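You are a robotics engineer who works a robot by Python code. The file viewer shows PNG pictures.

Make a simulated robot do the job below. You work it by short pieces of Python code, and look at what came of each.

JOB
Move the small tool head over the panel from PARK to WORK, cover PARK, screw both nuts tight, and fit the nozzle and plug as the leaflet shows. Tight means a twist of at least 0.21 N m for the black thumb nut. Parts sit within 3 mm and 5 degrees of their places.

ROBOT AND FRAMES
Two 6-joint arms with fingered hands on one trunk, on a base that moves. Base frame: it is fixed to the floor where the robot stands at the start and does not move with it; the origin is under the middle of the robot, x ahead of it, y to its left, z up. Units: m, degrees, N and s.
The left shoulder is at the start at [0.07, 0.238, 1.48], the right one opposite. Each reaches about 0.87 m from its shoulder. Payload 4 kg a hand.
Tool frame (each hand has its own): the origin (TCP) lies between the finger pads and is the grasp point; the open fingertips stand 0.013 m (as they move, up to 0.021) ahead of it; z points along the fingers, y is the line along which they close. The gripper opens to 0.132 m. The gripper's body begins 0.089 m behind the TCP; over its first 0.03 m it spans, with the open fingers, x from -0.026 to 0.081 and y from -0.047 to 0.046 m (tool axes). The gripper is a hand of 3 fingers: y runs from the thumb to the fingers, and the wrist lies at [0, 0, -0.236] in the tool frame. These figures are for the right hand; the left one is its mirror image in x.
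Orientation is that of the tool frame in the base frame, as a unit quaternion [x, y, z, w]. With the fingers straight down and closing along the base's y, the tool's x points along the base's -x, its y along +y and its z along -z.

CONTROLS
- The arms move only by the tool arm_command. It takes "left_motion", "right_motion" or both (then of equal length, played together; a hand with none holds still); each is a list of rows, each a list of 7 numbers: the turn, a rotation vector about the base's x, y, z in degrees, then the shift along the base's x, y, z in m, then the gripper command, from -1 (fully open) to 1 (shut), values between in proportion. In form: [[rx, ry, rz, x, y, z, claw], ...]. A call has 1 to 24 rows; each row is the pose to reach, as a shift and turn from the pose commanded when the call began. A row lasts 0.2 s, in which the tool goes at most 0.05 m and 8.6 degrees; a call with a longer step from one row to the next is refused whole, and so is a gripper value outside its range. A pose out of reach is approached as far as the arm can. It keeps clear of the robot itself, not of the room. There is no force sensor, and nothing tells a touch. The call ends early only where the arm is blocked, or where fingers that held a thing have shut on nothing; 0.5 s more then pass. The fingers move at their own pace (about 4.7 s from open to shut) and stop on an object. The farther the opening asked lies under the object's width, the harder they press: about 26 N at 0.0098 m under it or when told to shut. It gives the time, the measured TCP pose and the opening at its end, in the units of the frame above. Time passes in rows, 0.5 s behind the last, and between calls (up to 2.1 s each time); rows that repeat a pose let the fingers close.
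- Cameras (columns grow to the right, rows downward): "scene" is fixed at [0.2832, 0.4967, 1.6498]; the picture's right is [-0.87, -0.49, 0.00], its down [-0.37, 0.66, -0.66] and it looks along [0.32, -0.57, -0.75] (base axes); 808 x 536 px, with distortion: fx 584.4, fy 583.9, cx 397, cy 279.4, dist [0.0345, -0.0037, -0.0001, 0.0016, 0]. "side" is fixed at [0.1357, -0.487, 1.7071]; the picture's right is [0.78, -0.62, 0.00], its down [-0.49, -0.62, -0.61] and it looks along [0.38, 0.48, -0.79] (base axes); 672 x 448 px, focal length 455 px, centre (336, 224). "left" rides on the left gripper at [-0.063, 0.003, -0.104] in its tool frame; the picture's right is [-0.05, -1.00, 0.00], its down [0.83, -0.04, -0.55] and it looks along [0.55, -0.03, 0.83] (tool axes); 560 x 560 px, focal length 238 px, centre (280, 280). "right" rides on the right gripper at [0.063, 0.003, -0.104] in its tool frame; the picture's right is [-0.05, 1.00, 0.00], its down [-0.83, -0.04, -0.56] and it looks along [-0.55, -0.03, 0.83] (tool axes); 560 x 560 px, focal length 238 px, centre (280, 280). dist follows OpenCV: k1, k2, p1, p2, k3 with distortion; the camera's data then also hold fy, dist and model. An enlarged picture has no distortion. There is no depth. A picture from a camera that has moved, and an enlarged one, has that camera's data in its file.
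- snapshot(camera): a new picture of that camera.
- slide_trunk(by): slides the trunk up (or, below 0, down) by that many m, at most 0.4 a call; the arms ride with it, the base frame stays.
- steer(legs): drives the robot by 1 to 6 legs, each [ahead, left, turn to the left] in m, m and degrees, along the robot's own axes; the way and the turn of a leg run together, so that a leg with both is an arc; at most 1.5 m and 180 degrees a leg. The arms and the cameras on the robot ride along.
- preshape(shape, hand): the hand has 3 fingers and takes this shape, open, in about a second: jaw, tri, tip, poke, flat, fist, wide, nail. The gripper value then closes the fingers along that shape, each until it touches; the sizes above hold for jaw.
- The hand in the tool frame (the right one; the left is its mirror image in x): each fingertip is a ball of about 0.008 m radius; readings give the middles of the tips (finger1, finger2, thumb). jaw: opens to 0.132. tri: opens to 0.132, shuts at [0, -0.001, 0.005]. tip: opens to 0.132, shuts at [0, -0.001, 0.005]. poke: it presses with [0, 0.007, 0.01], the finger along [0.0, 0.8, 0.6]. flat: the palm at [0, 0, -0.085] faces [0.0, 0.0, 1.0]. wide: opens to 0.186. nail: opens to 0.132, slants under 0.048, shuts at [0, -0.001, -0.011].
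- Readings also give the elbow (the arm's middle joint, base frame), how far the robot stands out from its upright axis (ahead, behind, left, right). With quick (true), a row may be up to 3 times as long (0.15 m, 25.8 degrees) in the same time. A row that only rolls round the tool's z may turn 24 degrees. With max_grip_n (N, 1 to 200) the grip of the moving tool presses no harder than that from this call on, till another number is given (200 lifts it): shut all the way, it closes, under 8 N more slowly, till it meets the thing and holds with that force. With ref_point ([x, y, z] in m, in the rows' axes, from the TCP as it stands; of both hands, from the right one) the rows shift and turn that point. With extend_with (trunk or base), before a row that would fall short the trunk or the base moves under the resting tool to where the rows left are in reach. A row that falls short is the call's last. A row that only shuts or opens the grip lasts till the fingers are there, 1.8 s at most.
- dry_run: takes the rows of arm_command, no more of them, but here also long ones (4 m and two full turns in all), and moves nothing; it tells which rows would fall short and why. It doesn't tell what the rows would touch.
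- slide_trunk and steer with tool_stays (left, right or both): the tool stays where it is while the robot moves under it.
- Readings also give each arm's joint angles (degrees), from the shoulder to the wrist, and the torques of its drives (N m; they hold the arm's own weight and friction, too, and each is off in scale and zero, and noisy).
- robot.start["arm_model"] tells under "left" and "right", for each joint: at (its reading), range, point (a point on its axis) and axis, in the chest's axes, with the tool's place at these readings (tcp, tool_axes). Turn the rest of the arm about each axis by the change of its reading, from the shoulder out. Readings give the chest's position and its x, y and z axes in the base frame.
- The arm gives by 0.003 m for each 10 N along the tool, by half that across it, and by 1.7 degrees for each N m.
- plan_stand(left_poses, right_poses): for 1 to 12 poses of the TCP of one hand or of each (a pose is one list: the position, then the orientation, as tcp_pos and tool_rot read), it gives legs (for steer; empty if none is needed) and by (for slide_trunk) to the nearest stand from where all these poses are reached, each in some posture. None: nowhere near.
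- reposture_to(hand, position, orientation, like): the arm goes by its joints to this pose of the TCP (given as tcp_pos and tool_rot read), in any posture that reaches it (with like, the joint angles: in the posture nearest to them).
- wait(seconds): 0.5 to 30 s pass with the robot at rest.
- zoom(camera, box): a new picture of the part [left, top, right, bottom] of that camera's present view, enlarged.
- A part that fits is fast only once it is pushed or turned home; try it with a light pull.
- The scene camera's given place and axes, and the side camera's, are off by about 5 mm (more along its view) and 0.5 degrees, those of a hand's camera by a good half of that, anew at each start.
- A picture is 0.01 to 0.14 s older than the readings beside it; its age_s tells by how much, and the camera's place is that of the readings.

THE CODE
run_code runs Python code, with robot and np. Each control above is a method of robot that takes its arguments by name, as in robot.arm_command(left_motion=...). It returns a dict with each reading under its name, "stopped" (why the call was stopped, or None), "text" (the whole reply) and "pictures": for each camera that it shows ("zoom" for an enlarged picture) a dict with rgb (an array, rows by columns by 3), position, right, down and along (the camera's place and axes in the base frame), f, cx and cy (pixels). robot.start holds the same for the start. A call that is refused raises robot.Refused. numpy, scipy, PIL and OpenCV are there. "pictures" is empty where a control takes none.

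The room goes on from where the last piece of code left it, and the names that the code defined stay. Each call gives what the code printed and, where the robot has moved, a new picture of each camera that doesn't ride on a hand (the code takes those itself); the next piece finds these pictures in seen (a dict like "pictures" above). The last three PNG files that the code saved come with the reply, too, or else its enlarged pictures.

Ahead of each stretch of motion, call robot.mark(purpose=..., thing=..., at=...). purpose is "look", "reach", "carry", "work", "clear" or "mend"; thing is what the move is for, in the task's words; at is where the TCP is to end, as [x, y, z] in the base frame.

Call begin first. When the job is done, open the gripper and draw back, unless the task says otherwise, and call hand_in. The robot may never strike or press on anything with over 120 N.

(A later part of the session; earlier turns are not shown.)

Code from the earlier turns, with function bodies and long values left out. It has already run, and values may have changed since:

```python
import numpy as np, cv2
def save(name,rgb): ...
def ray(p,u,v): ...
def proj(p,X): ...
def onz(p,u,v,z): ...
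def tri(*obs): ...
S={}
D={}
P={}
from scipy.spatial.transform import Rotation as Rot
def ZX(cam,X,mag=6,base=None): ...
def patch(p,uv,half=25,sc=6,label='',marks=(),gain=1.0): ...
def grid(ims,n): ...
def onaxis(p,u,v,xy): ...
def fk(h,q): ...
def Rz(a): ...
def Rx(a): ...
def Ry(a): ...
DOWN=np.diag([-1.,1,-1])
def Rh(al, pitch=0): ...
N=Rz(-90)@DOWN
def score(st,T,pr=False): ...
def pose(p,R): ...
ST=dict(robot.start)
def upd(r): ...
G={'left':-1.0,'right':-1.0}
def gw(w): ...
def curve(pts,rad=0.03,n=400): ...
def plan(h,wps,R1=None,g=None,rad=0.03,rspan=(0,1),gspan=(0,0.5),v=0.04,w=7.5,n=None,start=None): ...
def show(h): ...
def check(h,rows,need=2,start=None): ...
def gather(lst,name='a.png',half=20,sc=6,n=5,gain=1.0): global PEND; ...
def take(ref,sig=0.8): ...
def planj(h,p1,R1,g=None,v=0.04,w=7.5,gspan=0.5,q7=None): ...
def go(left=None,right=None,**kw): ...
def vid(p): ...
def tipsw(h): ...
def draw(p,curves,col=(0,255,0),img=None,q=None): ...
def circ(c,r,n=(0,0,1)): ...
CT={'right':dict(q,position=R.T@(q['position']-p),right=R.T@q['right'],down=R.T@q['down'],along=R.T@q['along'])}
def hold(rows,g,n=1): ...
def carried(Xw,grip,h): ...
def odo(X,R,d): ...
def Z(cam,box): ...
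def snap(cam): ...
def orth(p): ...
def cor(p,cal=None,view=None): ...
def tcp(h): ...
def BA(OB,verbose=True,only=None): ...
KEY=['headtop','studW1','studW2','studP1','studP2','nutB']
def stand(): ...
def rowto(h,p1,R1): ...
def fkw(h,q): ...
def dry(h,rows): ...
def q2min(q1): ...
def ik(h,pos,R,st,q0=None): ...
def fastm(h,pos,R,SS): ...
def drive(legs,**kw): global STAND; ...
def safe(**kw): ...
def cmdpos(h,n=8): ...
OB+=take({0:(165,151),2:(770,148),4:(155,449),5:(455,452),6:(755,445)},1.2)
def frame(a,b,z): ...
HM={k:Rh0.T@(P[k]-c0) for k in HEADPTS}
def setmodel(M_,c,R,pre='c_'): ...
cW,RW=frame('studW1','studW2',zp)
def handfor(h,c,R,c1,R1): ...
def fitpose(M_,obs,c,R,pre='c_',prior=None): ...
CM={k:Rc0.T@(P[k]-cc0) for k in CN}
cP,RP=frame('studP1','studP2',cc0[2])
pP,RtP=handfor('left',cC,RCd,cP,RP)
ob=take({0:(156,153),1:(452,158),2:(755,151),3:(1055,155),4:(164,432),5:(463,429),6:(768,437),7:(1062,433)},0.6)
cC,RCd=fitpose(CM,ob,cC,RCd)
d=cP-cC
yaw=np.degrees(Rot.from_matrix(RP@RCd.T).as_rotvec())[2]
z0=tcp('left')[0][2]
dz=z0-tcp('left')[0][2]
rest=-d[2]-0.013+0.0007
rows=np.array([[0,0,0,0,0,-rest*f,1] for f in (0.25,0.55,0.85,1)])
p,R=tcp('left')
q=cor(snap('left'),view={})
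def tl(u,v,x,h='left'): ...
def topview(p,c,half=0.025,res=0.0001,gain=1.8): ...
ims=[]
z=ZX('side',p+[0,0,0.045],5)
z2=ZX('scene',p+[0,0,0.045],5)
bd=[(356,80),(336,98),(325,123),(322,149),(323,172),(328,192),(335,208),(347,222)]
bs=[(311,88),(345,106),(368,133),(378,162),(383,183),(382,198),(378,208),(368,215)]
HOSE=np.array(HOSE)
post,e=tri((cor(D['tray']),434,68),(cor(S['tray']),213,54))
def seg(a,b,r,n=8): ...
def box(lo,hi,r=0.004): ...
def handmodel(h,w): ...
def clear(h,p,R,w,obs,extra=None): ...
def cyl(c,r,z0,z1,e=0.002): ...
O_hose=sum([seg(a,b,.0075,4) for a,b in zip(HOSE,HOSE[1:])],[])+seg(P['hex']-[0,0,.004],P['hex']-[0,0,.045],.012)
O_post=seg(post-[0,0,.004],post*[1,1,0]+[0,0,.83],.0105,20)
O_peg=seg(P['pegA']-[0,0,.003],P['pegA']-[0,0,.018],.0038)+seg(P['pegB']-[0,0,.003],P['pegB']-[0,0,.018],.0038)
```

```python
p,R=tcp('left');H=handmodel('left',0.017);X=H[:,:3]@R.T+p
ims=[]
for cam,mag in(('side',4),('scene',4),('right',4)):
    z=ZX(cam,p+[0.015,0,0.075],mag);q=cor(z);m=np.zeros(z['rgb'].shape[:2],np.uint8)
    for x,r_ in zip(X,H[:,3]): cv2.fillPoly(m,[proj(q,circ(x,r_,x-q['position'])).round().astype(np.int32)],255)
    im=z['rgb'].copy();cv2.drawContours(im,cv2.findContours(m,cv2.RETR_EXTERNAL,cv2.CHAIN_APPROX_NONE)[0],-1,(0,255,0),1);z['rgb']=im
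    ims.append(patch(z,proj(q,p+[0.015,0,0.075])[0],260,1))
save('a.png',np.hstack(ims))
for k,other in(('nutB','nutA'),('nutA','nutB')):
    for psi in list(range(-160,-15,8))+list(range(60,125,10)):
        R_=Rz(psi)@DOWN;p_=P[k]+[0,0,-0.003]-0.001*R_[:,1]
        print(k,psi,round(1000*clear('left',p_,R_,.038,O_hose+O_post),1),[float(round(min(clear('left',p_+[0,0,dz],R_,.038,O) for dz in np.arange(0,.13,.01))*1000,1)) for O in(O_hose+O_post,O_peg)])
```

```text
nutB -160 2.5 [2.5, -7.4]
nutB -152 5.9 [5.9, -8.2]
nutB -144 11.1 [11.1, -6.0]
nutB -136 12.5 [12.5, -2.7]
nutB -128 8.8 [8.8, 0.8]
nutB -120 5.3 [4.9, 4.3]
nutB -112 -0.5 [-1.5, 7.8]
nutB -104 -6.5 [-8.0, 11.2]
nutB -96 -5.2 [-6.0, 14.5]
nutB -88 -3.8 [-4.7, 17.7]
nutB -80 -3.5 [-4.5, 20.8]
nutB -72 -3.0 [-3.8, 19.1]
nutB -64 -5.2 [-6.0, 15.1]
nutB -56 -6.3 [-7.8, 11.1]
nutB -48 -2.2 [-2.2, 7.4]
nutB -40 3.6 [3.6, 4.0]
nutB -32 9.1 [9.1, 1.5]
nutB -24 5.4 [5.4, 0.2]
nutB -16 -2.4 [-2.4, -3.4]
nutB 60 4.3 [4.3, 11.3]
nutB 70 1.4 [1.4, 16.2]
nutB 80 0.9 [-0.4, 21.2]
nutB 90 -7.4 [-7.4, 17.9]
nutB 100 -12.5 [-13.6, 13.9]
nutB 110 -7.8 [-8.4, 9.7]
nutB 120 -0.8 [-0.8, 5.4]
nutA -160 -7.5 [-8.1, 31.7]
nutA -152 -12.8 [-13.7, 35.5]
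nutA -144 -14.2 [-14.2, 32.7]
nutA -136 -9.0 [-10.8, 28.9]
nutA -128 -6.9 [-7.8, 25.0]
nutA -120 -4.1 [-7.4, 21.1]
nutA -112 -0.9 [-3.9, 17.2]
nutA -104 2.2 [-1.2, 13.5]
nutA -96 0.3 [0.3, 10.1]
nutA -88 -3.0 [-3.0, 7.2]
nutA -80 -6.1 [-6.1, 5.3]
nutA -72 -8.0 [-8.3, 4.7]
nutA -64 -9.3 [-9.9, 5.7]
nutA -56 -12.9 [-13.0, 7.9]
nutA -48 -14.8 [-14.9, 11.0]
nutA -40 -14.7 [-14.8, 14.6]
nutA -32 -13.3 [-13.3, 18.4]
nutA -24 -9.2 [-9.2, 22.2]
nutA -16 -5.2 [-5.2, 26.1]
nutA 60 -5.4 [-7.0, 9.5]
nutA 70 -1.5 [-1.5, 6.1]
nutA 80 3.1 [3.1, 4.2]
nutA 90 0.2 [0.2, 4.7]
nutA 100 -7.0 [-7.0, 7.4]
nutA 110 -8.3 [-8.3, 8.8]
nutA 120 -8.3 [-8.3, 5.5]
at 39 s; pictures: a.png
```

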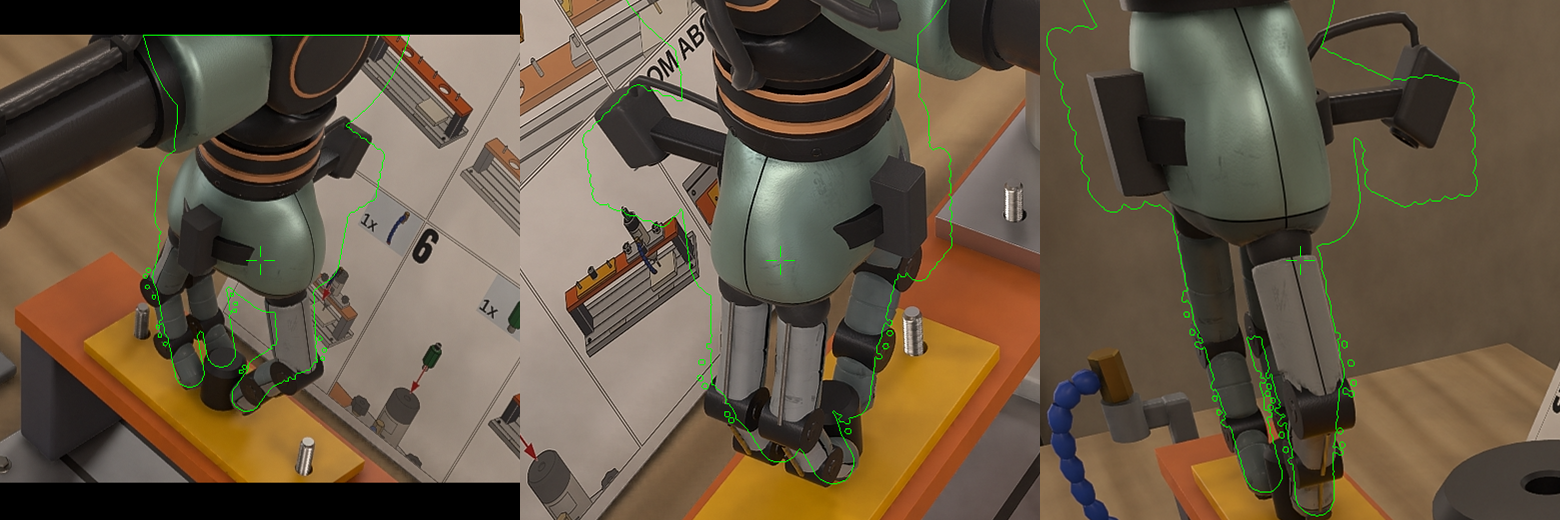

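```python
_hm=handmodel
def handmodel(h,w):
    W=[.017,.047,.0845,.132];I=lambda v:np.interp(w,W,v);o=[]
    for x,s,dip,pip,mcp in((.012,1,[.0267,.0397,.0558,.066],[.0372,.0454,.0568,.053],.028),(-.012,1,[.0267,.0397,.0558,.066],[.0372,.0454,.0568,.053],.028),(0,-1,[.0262,.0387,.055,.067],[.0455,.0528,.0614,.057],.035)):
        t=[x,s*(w/2+.008),.005];d=[x,s*I(dip),-.0215];p_=[x,s*I(pip),-.050];m=[x,s*mcp,-.097]
        o+=seg(t,d,.008)+seg(d,p_,.009)+seg(p_,m,.010)
        for c,r_,hl in((d,.009,.0105),(p_,.0105,.0115)):
            o+=[[c[0]+sx*(hl-.001),c[1]+(r_-.001)*np.cos(a),c[2]+(r_-.001)*np.sin(a),.001] for sx in(-1,0,1) for a in np.linspace(0,6.28,10)]
    o+=box([-.028,-.047,-.14],[.028,.046,-.087],.014)+seg([0,0,-.16],[0,0,-.2],.036,3)+[[0,0,-.236,.06]]
    cam=np.array(box([.054,-.011,-.135],[.086,.017,-.099])+seg([.03,0.002,-.12],[.06,0.003,-.12],.008)+box([-.045,-.010,-.145],[-.03,.010,-.1]))
    if h=='left': cam[:,0]*=-1
    return np.vstack([o,cam])
def wbox(lo,hi,c,R):
    B=np.array([[x,y,z,.004] for x in np.linspace(lo[0]+.004,hi[0]-.004,max(2,int((hi[0]-lo[0])/.009))) for y in np.linspace(lo[1]+.004,hi[1]-.004,max(2,int((hi[1]-lo[1])/.009))) for z in (hi[2]-.004,)]);B[:,:3]=B[:,:3]@R.T+c;return B.tolist()
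mid=(cP+cW)/2*[1,1,0]
O_head=cyl(cW,.026,.967,1.0613);O_sock=cyl(cW+RW@HM['socket'],.013,.967,.995)
O_bridge=wbox([-.038,-.246,0],[.038,.246,.955],mid,RW)+wbox([-.03,-.083,0],[.03,.083,0],cP,RW)+wbox([-.03,-.083,0],[.03,.083,0],cW,RW)+cyl(cP,.012,.963,.9935)+sum([seg(P[k]-[0,0,.004],P[k]-[0,0,.02],.004,4) for k in('studP1','studP2')],[])
O_studW=sum([seg(P[k]-[0,0,.004],P[k]-[0,0,.02],.004,4) for k in('studW1','studW2')],[])
def pathclear(h,rows,O,extra=None,start=None,w=None):
    p0,R0_=start or tcp(h);o=[]
    for r in rows: o.append(int(round(1000*clear(h,p0+r[3:6],Rot.from_rotvec(np.radians(r[:3])).as_matrix()@R0_,w or (1-r[6])*.066,O,extra))))
    print('clear mm',o);return min(o)
RB=Rz(-35)@DOWN;Bg=P['nutB']+[0,0,-0.0035]-0.001*RB[:,1]
p,R=tcp('left');G0=G['left'];G['left']=gw(0.035)
rows=plan('left',[p+[0,0,0.045],[0.53,0.15,1.0],Bg+[-0.012,-0.004,0.075],Bg+[-0.002,0,0.026]],RB,None,rad=[0.02,0.06,0.025],v=0.04,rspan=(0.15,0.7));G['left']=G0
rows=np.vstack([[0,0,0,0,0,0,gw(0.035)],rows]);print(safe(left=rows));pathclear('left',rows,O_hose+O_post+O_peg+O_bridge+O_head)
print([clear('left',Bg,RB,.035,O) for O in(O_hose,O_peg)])
```

```text
left 12 margins [10, 10, 11, 12, 11, 10, 12, 15, 21, 27, 33, 33] [ 13.  24.   0.  63.  24. -78.  43.]
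True
clear mm [6, 8, 19, 28, 45, 46, 57, 54, 31, 17, 12, 9]
[np.float64(0.0074071241088781055), np.float64(0.0029982708484729)]
at 39 s; pictures: scene, side
```

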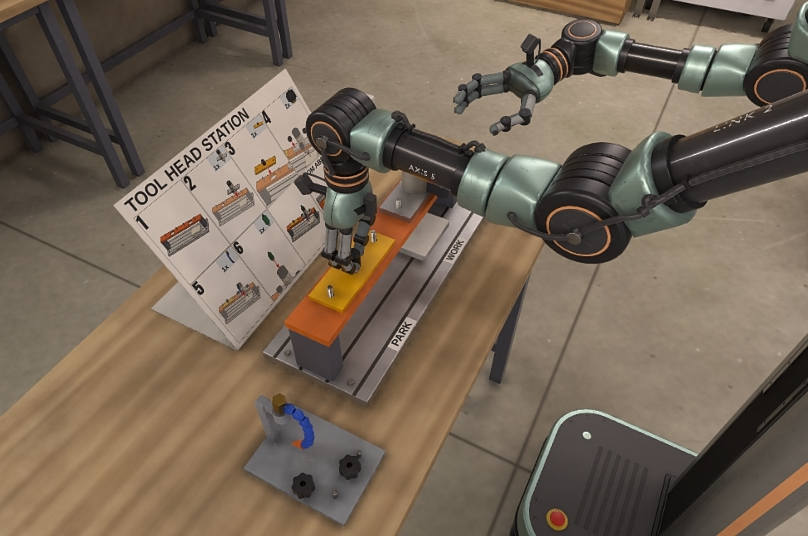

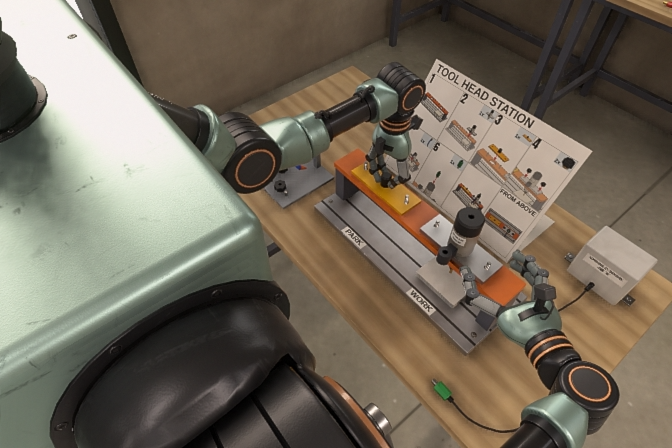

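```python
robot.mark(purpose='clear',thing='cover',at=p.tolist());go(left=rows[:1],quiet=True)
robot.mark(purpose='reach',thing='first thumb nut',at=Bg.tolist());go(left=rows[1:]);print(Bg+[-0.002,0,0.026])
save('b.png',snap('left')['rgb'])
gather([('left',k) for k in ['nutB','pegA','pegB','nutA']],half=100,sc=2,n=4,gain=1.4)
```

```text
left [0.5092 0.2261 0.874 ] z [-0.0031 -0.0032 -1.    ] y [ 0.5718  0.8204 -0.0044] w 0.0355 q [12.8, 24.7, 0.0, 63.5, 24.7, -78.7, 43.7] tau [13.41, 4.83, -0.05, 5.19, -0.08, 0.11, -0.04] tips [[-0.0121, 0.0245, 0.0041], [0.0118, 0.0244, 0.0058], [0.0001, -0.0261, 0.0039]]
[0.5088 0.2265 0.8744]
at 43 s; pictures: scene, side, b.png, a.png
```

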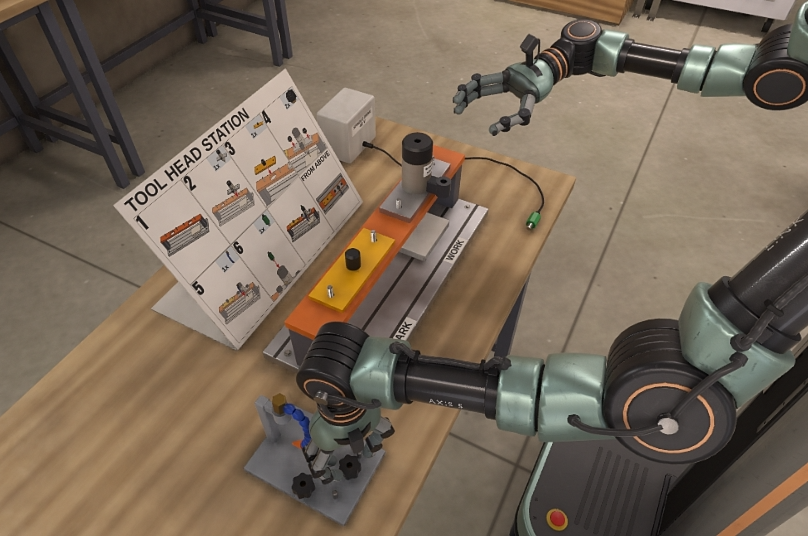

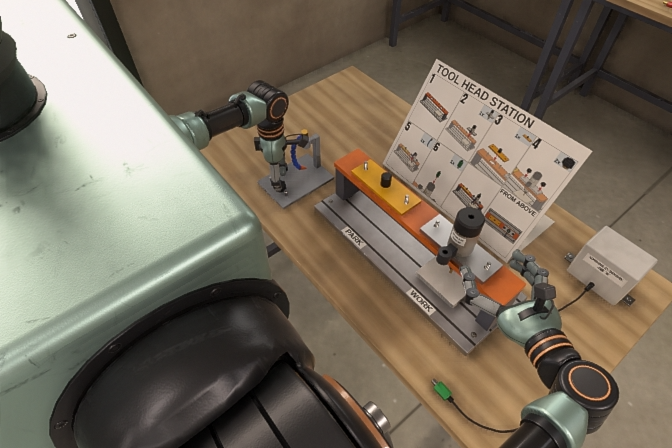

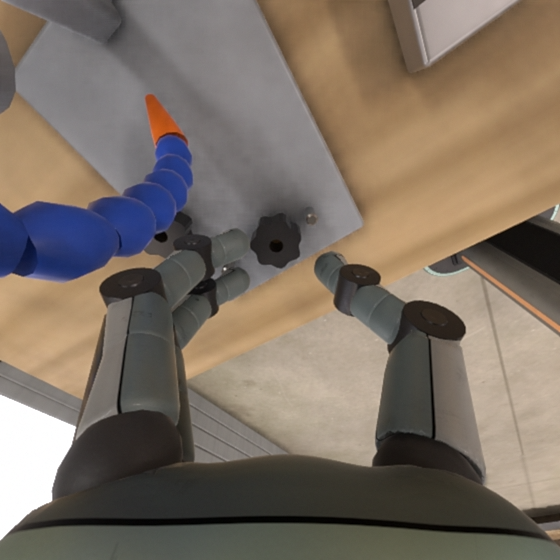

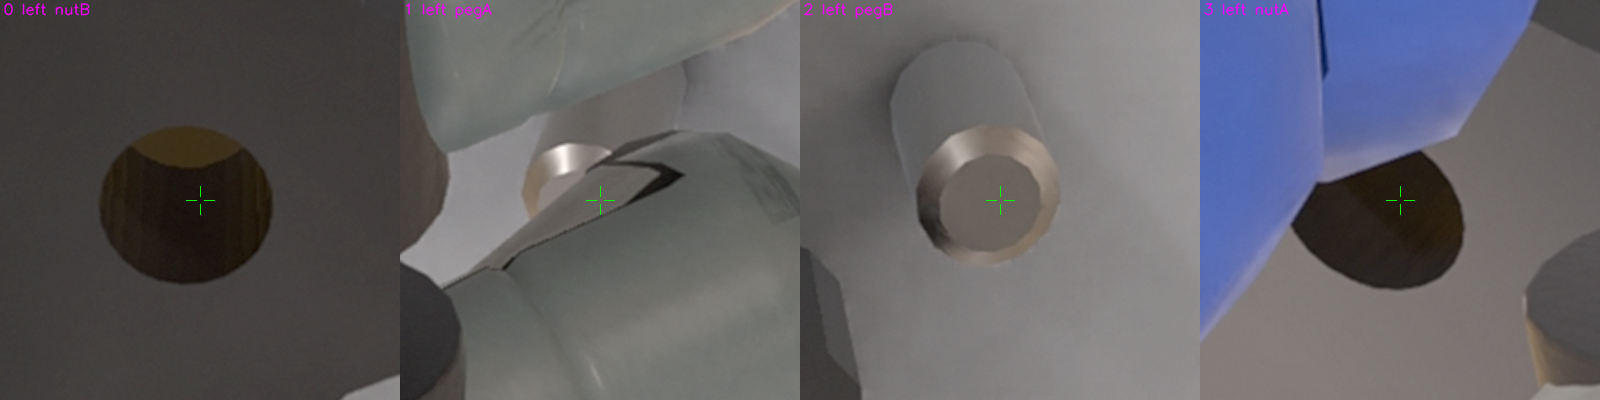

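```python
OB+=take({0:(186,205),2:(990,204),3:(1376,214)},1.2)
BA(OB,verbose=True,only=KEY+['nutA','hex'])
def tcpv(h,pic=None,view=None):
    pic=pic or snap(h);a=cor(pic,view={});b=cor(pic,view=view);A=np.stack([a['right'],a['down'],a['along']],1);B=np.stack([b['right'],b['down'],b['along']],1)
    p,R=tcp(h);dR=B@A.T;return b['position']+dR@(p-a['position']),dR@R
print(tcp('left')[0],tcpv('left')[0])
pv,Rv=tcpv('left');TT=pv+np.array(ST['left_fingertips'])@Rv.T;ims=[]
for t_ in TT:
    z=ZX('left',t_,5);q=cor(z);ims.append(cv2.resize(draw(z,[circ(t_,0.0078,t_-q['position'])]),(400,400)))
for cam,t_ in(('scene',TT[0]),('scene',TT[1]),('side',TT[2])):
    z=ZX(cam,t_,6);q=cor(z);z['rgb']=draw(z,[circ(t_,0.0078,t_-q['position'])]);ims.append(patch(z,proj(q,t_)[0],50,4))
save('a.png',grid(ims,3))
```

```text
rms 0.4115826729048106 [] odo {0: array([0., 0., 0.]), 1: array([ 0.0001, -0.0001, -0.0013]), 2: array([ 0.0001,  0.0003, -0.0013]), 3: array([ 0.    ,  0.0004, -0.0013])} [0.0009 0.0014 0.0021 0.001  0.0018 0.0026 0.0008 0.0012 0.0019]
scene [-0.196   0.0369  0.1082] [-0.0001 -0.0011  0.007 ]
side [ 0.0519 -0.393  -0.2349] [ 0.005   0.0013 -0.0077]
left [ 0.0539 -0.1579  0.2772] [-0.0004  0.0008 -0.0031]
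right [-0.008  -0.0755  0.1169] [0.0016 0.0007 0.0023]
left [0.4696 0.2469 1.0907] [0.0158 0.0176 0.011 ] [ 0.0001 -0.     -0.    ]
left [0.5621 0.1932 0.9805] [0.0266 0.0242 0.0786] [ 0.0001 -0.0003  0.0004]
left [ 0.5891 -0.0902  1.0895] [-0.014  -0.0629 -0.0121] [-0.0001  0.     -0.0001]
left [ 0.6322 -0.2234  1.1331] [-0.0204  0.0341  0.048 ] [ 0.0001  0.0007 -0.0001]
left [ 0.6539 -0.1559  1.1335] [-0.0931 -0.0072 -0.0115] [-0.0003 -0.0001  0.0004]
left [0.6743 0.007  1.1377] [-0.0165 -0.0967 -0.056 ] [ 0.0001  0.     -0.0001]
left [ 0.7151 -0.2278  1.0882] [0.1204 0.044  0.0138] [ 0.     -0.0003 -0.0004]
right [ 0.326  -0.4595  1.2417] [ 0.0428  0.1021 -0.0419] [ 0.0004 -0.     -0.    ]
right [ 0.3986 -0.3739  1.231 ] [ 0.0307 -0.151   0.1211] [-0.0002  0.0001  0.0003]
right [ 0.5852 -0.1532  1.1283] [-0.0812 -0.014   0.0339] [-0.0001  0.0006  0.0003]
right [ 0.6099 -0.099   1.1183] [ 0.0735 -0.0358  0.0027] [-0.0002 -0.0009 -0.0006]
right [ 0.6289 -0.5388  1.268 ] [-0.0244  0.0942 -0.0373] [ 0.0003  0.0002 -0.0002]
right [ 0.663  -0.3949  1.2677] [-0.0442 -0.0222 -0.04  ] [-0.0001 -0.      0.0002]
headtop [ 0.6478 -0.0124  1.0612] [0.0009 0.0007 0.0012]
hex [0.6043 0.2368 0.9717] [0.0009 0.0008 0.0013]
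nutA [0.5533 0.281  0.8523] [0.001  0.0008 0.0014]
nutB [0.5118 0.2271 0.8522] [0.001  0.0007 0.0014]
studP1 [0.6461 0.0539 0.984 ] [0.0009 0.0007 0.0012]
studP2 [ 0.6496 -0.0782  0.984 ] [0.0009 0.0007 0.0012]
studW1 [ 0.6518 -0.1663  0.984 ] [0.001  0.0007 0.0012]
studW2 [ 0.6552 -0.2982  0.984 ] [0.0011 0.0007 0.0012]
[0.5089 0.226  0.874 ] [0.5089 0.2258 0.8735]
at 43 s; pictures: a.png
```

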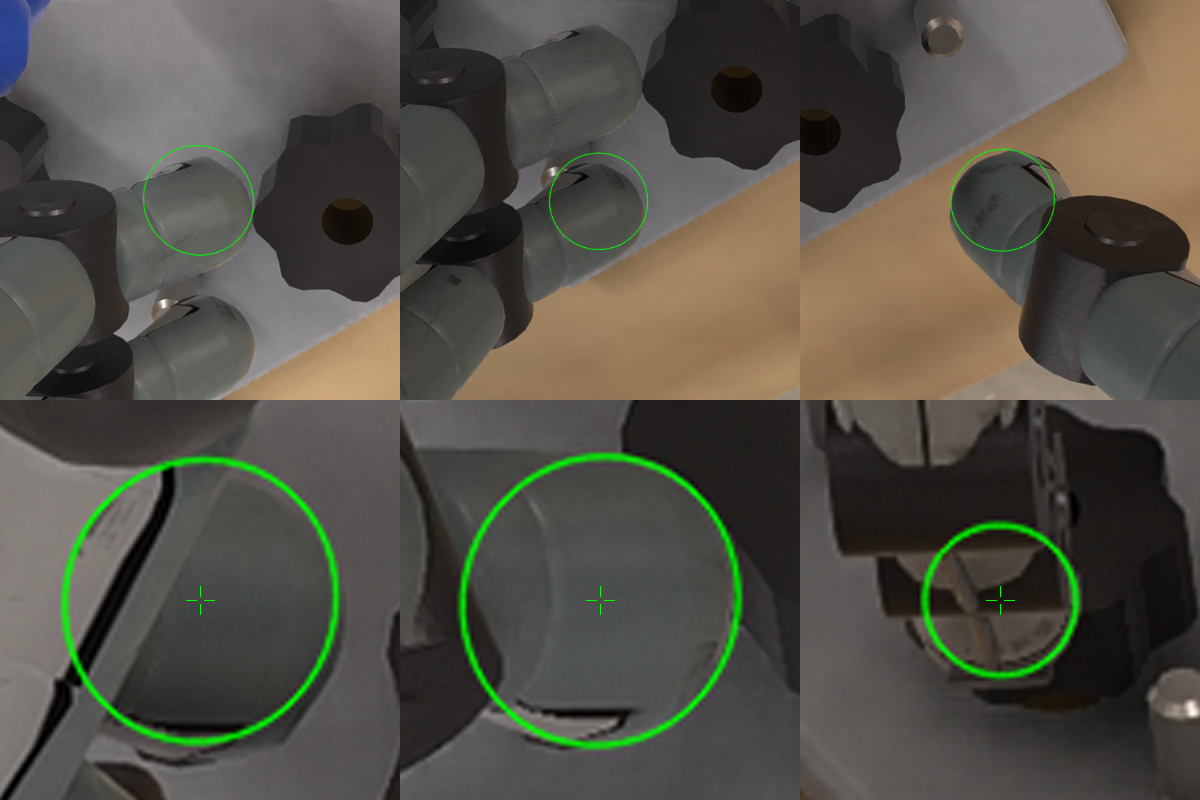

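```python
Bg=P['nutB']+[0,0,-0.0035]-0.001*RB[:,1]-0.0005*RB[:,0]
st=tcpv('left');rows=plan('left',[Bg+[0,0,0.018],Bg],RB,None,rad=0.004,v=0.009,rspan=(0,0.3),start=st);rows=hold(rows,1.0,2);assert safe(left=rows)
robot.mark(purpose='reach',thing='first thumb nut',at=Bg.tolist());go(left=rows,max_grip_n=14);print(Bg)
GRIP_N=tcp('left');NZ0=ZX('left',GRIP_N[0],4);save('b.png',(255*(NZ0['rgb']/255.)**0.65).astype(np.uint8))
gather([('left','nutB'),('left','pegB'),('scene','nutB'),('side','nutB')],half=100,sc=2,n=4,gain=1.6)
```

```text
left 6 margins [33, 32, 32, 32, 32, 32] [ 16.  23.   0.  55.  23. -73.  41.]
left [0.5113 0.2269 0.8495] z [ 0.0044  0.0007 -1.    ] y [0.5718 0.8204 0.0031] w 0.0243 q [15.2, 22.9, 0.0, 55.8, 23.0, -73.2, 41.5] tau [14.61, 4.19, -0.09, 5.61, 0.02, 0.02, -0.02] tips [[-0.0119, 0.019, 0.0047], [0.0116, 0.0189, 0.0056], [-0.0006, -0.0202, 0.0032]]
[0.5116 0.226  0.8487]
at 45 s; pictures: scene, side, b.png, a.png
```

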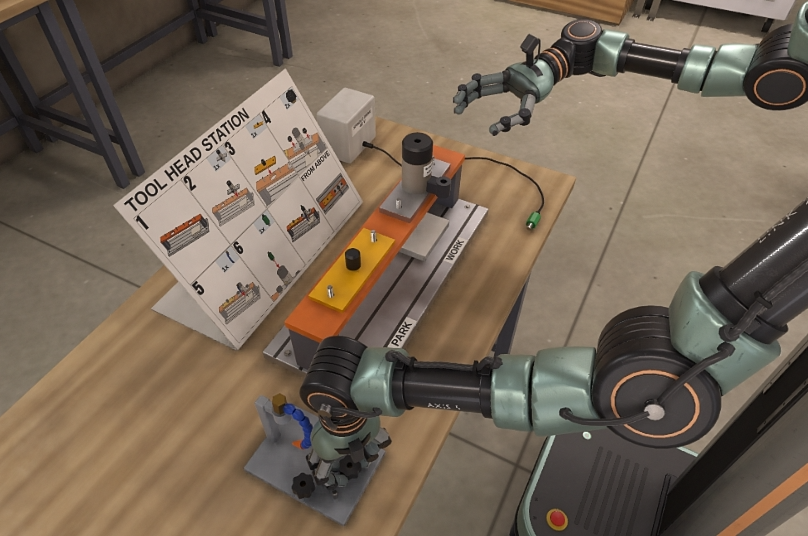

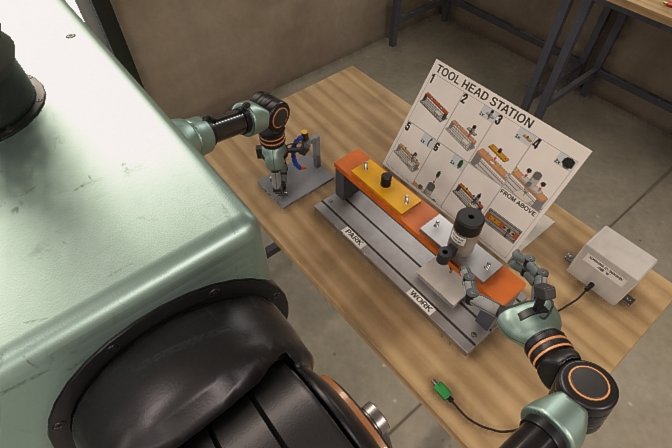

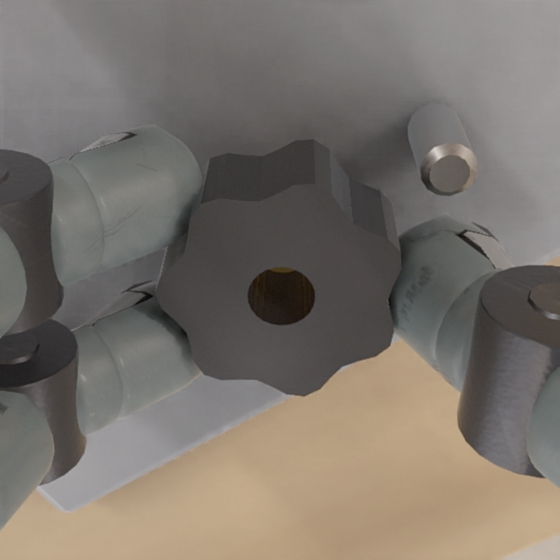

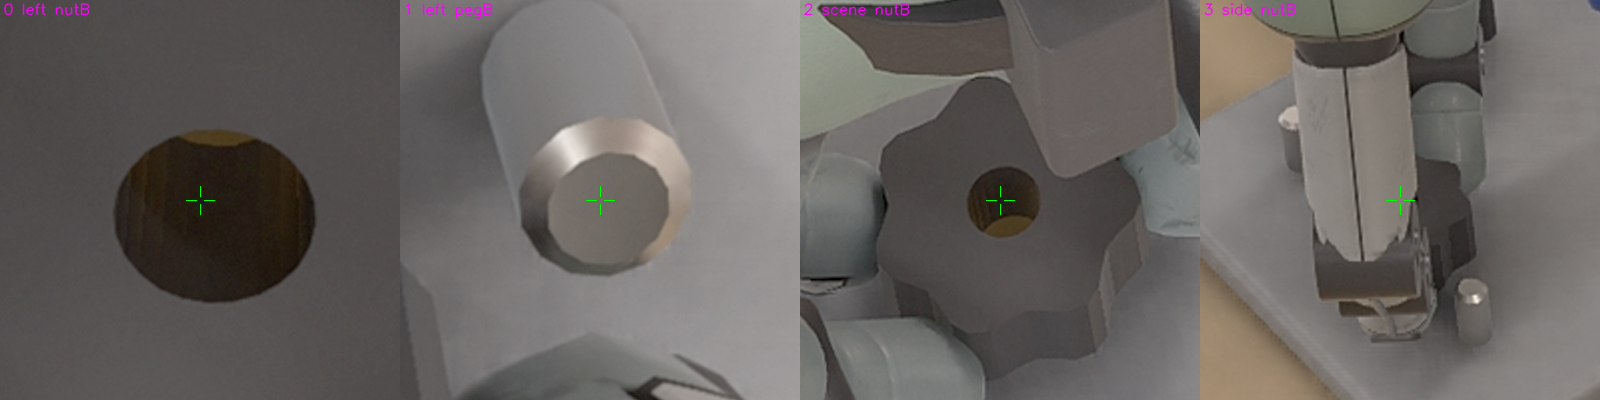

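```python
T2=[('left','W2',[.655,-.298,.987],N),('left','W2up',[.655,-.298,1.02],N),('left','W1',[.652,-.166,1.02],N),('left','nutA',[.553,.281,.848],N),('left','noz',[.604,.237,.99],N),('left','noz2',[.585,.237,1.0],N),('left','nozW',[.601,-.234,1.035],N),('left','mid',[.585,0.0,1.0],N),('left','mid2',[.59,-0.12,1.02],N),('left','over',[.655,-.234,1.095],N),('left','front',[.595,-.234,1.02],N)]
gx,gy,gt,gz=np.meshgrid(np.arange(-0.06,0.1,0.005),np.arange(-0.35,-0.05,0.005),np.arange(-35,-10,1.0),[1.479,1.494],indexing='ij');SS=np.stack([gx.ravel(),gy.ravel(),gt.ravel(),gz.ravel()],1)
MM=np.array([fastm(h,p_,R_,SS) for h,_,p_,R_ in T2]);m=MM.min(0)
print([t[1] for t in T2])
for z in(1.479,1.494):
    k=np.where(SS[:,3]==z)[0]
    for i in k[np.argsort(-m[k])[:5]]: print(SS[i].round(3),MM[:,i].round(1))
```

```text
['W2', 'W2up', 'W1', 'nutA', 'noz', 'noz2', 'nozW', 'mid', 'mid2', 'over', 'front']
[  0.01   -0.2   -23.      1.479] [2.8 6.  7.  3.1 7.5 4.4 4.5 7.7 3.6 2.9 5.5]
[  0.015  -0.2   -22.      1.479] [2.8 6.  6.9 3.7 8.1 5.1 4.5 7.2 3.5 2.9 4. ]
[  0.005  -0.195 -25.      1.479] [3.2 6.4 6.9 3.3 5.9 2.9 4.4 8.3 3.8 2.8 5.3]
[  0.02   -0.185 -23.      1.479] [3.  6.2 6.6 6.4 6.9 3.8 3.8 7.  3.3 2.8 3. ]
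[  0.015  -0.185 -24.      1.479] [3.  6.2 6.7 5.8 6.3 3.2 4.4 7.4 3.4 2.8 4.7]
[  0.025  -0.185 -24.      1.494] [3.3 6.7 7.4 4.9 6.7 3.6 4.1 8.4 4.3 3.2 3.3]
[  0.025  -0.195 -23.      1.494] [3.5 7.  7.4 3.6 7.5 4.4 4.  8.4 4.4 3.2 3.2]
[  0.025  -0.19  -24.      1.494] [3.9 7.3 7.3 4.3 6.5 3.5 4.5 8.6 4.3 3.1 3.7]
[  0.02   -0.185 -25.      1.494] [3.3 6.7 7.5 4.3 6.1 3.  5.2 8.8 4.5 3.2 5. ]
[  0.02   -0.195 -24.      1.494] [3.5 7.  7.5 3.  6.9 3.9 5.2 8.8 4.5 3.2 4.9]
at 45 s; pictures: none, as the robot has not moved
```

```python
p,R=tcp('left');W1=P['studW1'].copy()
rows=plan('left',[p+[-0.002,0,0.03],p+[-0.014,-0.006,0.09],[0.505,0.195,1.033]],None,None,rad=0.03,v=0.04)
rows=np.vstack([rows[0]*[0,0,0,.35,.35,.35,1],rows]);assert safe(left=rows);pathclear('left',rows,O_hose+O_post+O_peg+O_bridge,w=0.024)
robot.mark(purpose='carry',thing='first thumb nut',at=(W1+[0,0,0.02]).tolist());go(left=rows)
assert ST['left_gripper_width']>0.02
drive([[-0.044,0.024,-24.5]]);show('left')
print([round(float(fastm(h,p_,R_,np.array([stand()]))[0]),1) for h,_,p_,R_ in T2])
NZ1=ZX('left',tcp('left')[0],4);save('b.png',np.hstack([snap('left')['rgb'],(255*(NZ1['rgb']/255.)**0.65).astype(np.uint8),snap('right')['rgb']]))
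P['c_top']=carried(P['nutB'],GRIP_N,'left')
gather([('left','c_top'),('scene','c_top'),('side','c_top'),('left','studP1'),('left','nutA'),('left','pegB'),('right','studW2'),('right','br_nr')],half=100,sc=2,n=4,gain=1.6)
```

```text
left 7 margins [32, 33, 31, 26, 20, 14, 11] [   9.   32.    0.   96.   33. -104.   58.]
clear mm [5, 8, 15, 27, 43, 65, 79]
left [0.5068 0.1963 1.0328] z [ 0.005   0.0026 -1.    ] y [0.5703 0.8214 0.005 ] w 0.0228 q [9.1, 32.6, 0.0, 95.8, 33.1, -103.6, 57.9] tau [14.02, 5.06, -0.05, 5.32, 0.15, 0.01, -0.08] tips [[-0.0119, 0.019, 0.0047], [0.0116, 0.0189, 0.0056], [0.0001, -0.0212, 0.0043]]
None [0.0147, -0.1881, -23.9] [  0.017  -0.189 -24.128   1.478]
left [ 0.6015 -0.0001  1.0321] z [ 0.0027  0.0007 -1.    ] y [0.8608 0.5089 0.0027] w 0.0232 q [9.2, 32.6, 0.0, 95.6, 33.1, -103.6, 57.8] tau [12.72, 5.23, -0.11, 5.76, 0.12, 0.09, 0.03] tips [[-0.0119, 0.019, 0.0047], [0.0116, 0.0189, 0.0056], [0.0001, -0.0212, 0.0043]]
[4.1, 7.3, 6.4, 5.8, 5.7, 2.5, 4.1, 7.6, 3.3, 2.4, 4.8]
at 49 s; pictures: scene, side, b.png, a.png
```

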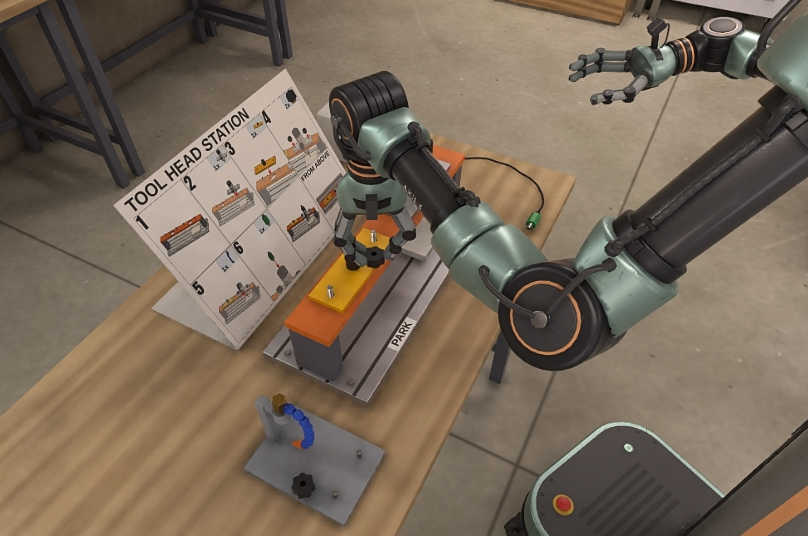

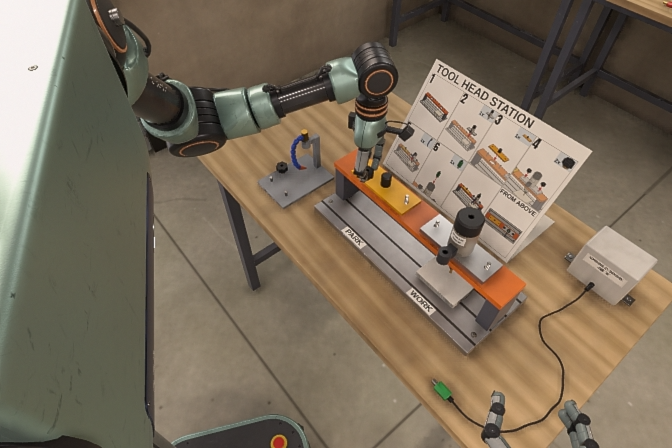

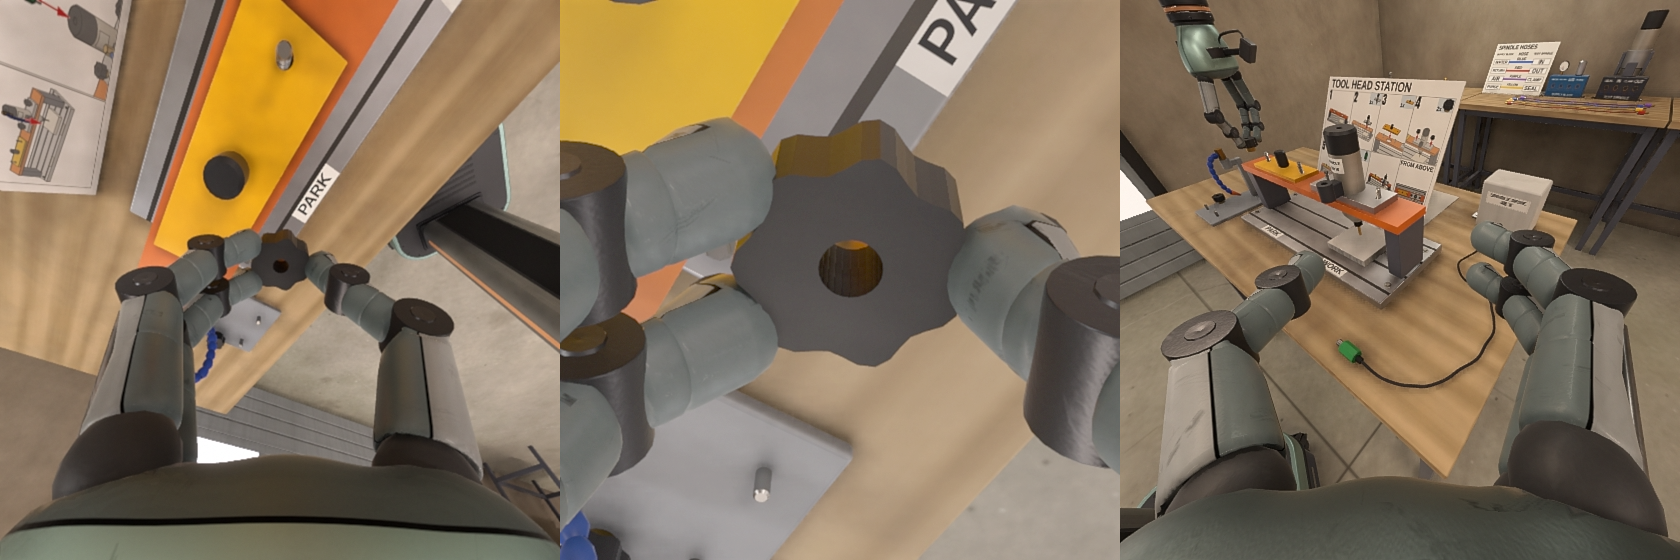

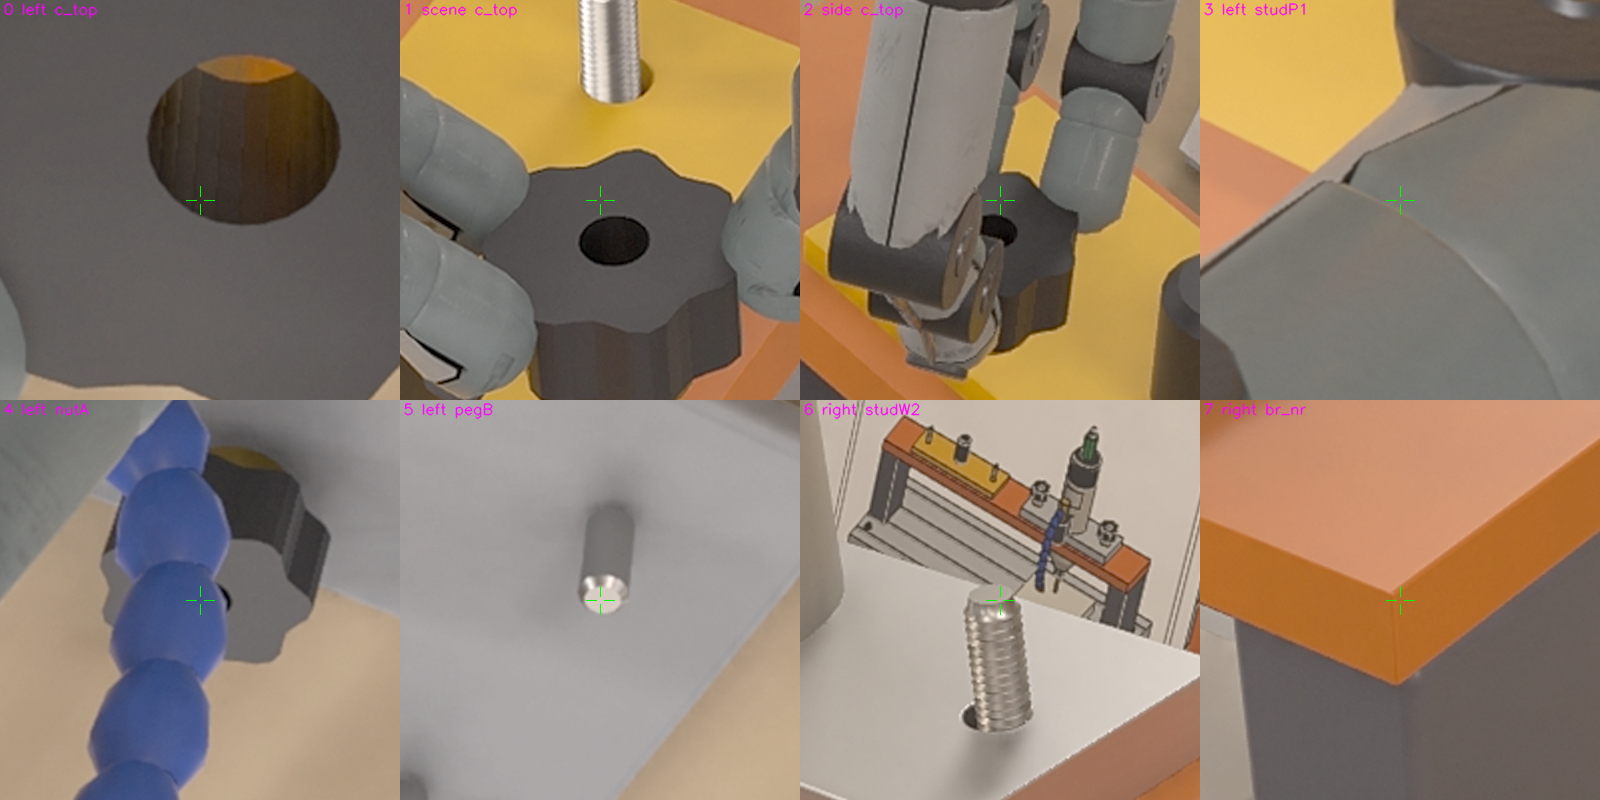

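```python
ob=take({0:(244,139),1:(614,241),2:(991,232)},1.0);OB+=take({5:(602,601),6:(993,595),7:(1395,593)},1.2)
X,e=tri(*[(cor(o[1]),o[2],o[3]) for o in ob]);p,R=tcp('left');print(X,e,R.T@(X-p))
def nutcurves(c,R_):
    a=np.linspace(0,2*np.pi,113);r=0.01475+0.00125*np.cos(7*a);ring=np.stack([r*np.cos(a),r*np.sin(a),0*a],1);u=np.stack([np.cos(a),np.sin(a),0*a],1)
    return [c+(x)@R_.T for x in(ring,ring-[0,0,.016],u*.0043,u*.009-[0,0,.024])]
Rn_=R@DOWN@Rz(90);ims=[]
for cam,half,sc in(('left',250,1),('scene',125,2),('side',125,2),('right',125,2)):
    z=ZX(cam,X-[0,0,.005],6);z['rgb']=(255*(z['rgb']/255.)**0.65).astype(np.uint8);uv=proj(cor(z),X-[0,0,.005])[0]
    z['rgb']=draw(z,nutcurves(X,Rn_));ims.append(patch(z,uv,half,sc))
save('b.png',grid(ims,2))
gather([('left','studP2'),('right','studP1'),('right','studP2'),('right','hex')],half=75,sc=2,n=4,gain=1.3)
```

```text
[ 0.6002 -0.0004  1.0283] [0.0002, 0.0002, 0.0] [ 0.0004 -0.0013  0.0038]
at 49 s; pictures: b.png, a.png
```

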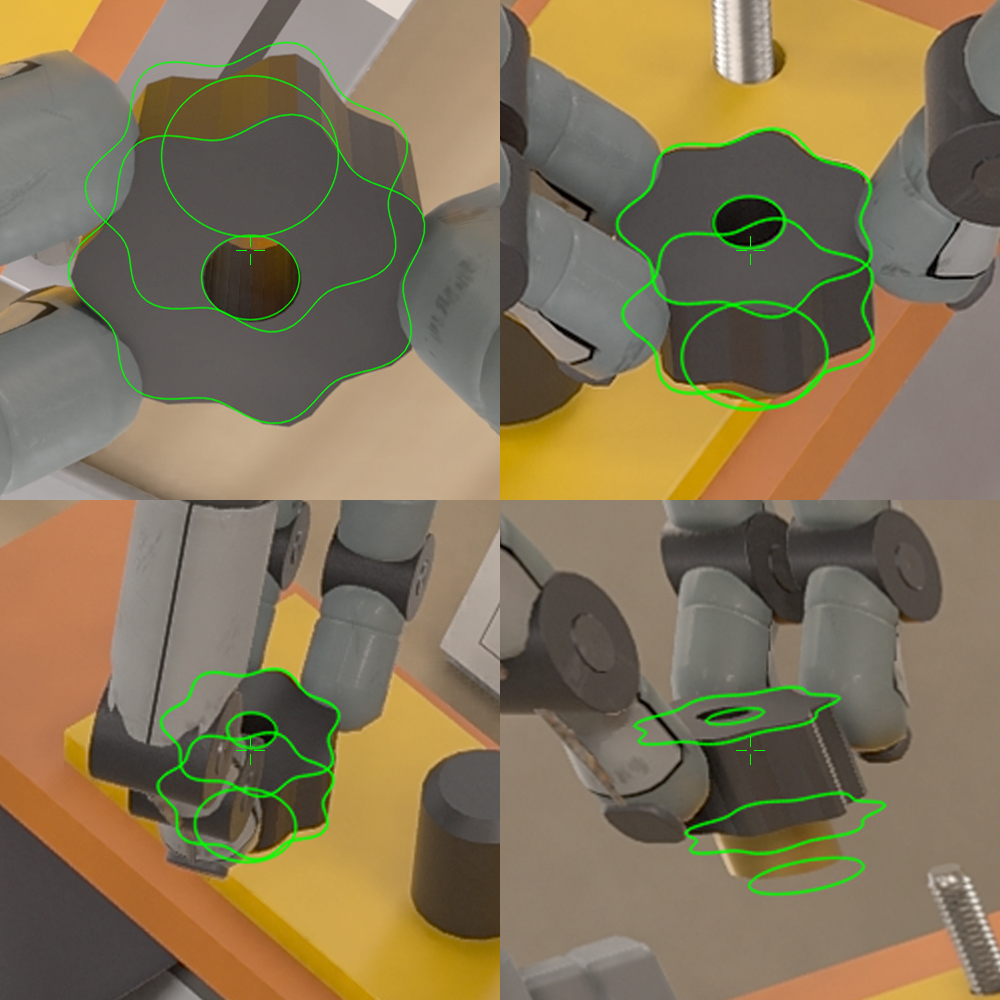

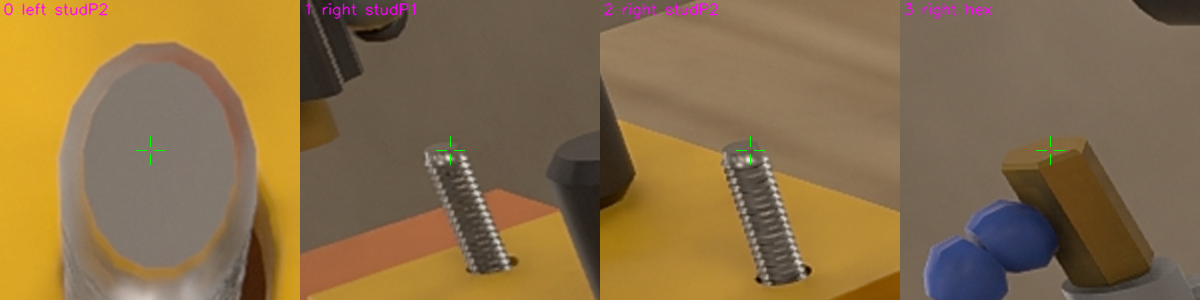

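```python
OB+=take({0:(160,165),1:(443,150),2:(744,148),3:(1045,151)},1.2);BA(OB,verbose=False,only=KEY)
X,e=tri(*[(cor(o[1]),o[2],o[3]) for o in ob]);print(X,e)
def mesh(z,uv,half,sc,label='',gain=1.7):
    PEND.append([label,z,uv[0],uv[1],half,sc]);return patch(z,uv,half,sc,label,gain=gain)
PEND=[];zl=ZX('left',X-[0,0,.005],6);zr=ZX('right',X-[0,0,.01],6);zs=ZX('scene',X-[0,0,.01],6)
ims=[mesh(zl,proj(cor(zl),X-[0,0,.005])[0],200,2),mesh(zr,proj(cor(zr),X-[0,0,.01])[0],80,5),mesh(zs,proj(cor(zs),X-[0,0,.01])[0],80,5),mesh(NZ0,(280,270),133,3)]
ims[3]=cv2.copyMakeBorder(ims[3],0,2,0,2,0)
save('a.png',grid(ims,2))
```

```text
rms 0.4000087820622773 [] odo {0: array([0., 0., 0.]), 1: array([ 0.0001, -0.    , -0.0015]), 2: array([ 0.0001,  0.0004, -0.0017]), 3: array([-0.    ,  0.0004, -0.0014]), 4: array([ 0.0003,  0.0002, -0.0022])} [0.0009 0.0014 0.002  0.001  0.0017 0.0025 0.0008 0.0012 0.0018 0.001
 0.0013 0.002 ]
headtop [ 0.6477 -0.0125  1.0614] [0.0009 0.0006 0.0012]
nutB [0.5118 0.227  0.8525] [0.001  0.0007 0.0013]
studP1 [0.646  0.0538 0.9843] [0.0008 0.0006 0.0012]
studP2 [ 0.6494 -0.0784  0.9843] [0.0009 0.0006 0.0012]
studW1 [ 0.6517 -0.1665  0.9842] [0.0009 0.0006 0.0012]
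studW2 [ 0.655  -0.2983  0.9843] [0.0011 0.0007 0.0012]
[ 0.6004 -0.0005  1.0283] [0.0001, 0.0001, 0.0002]
at 49 s; pictures: a.png
```

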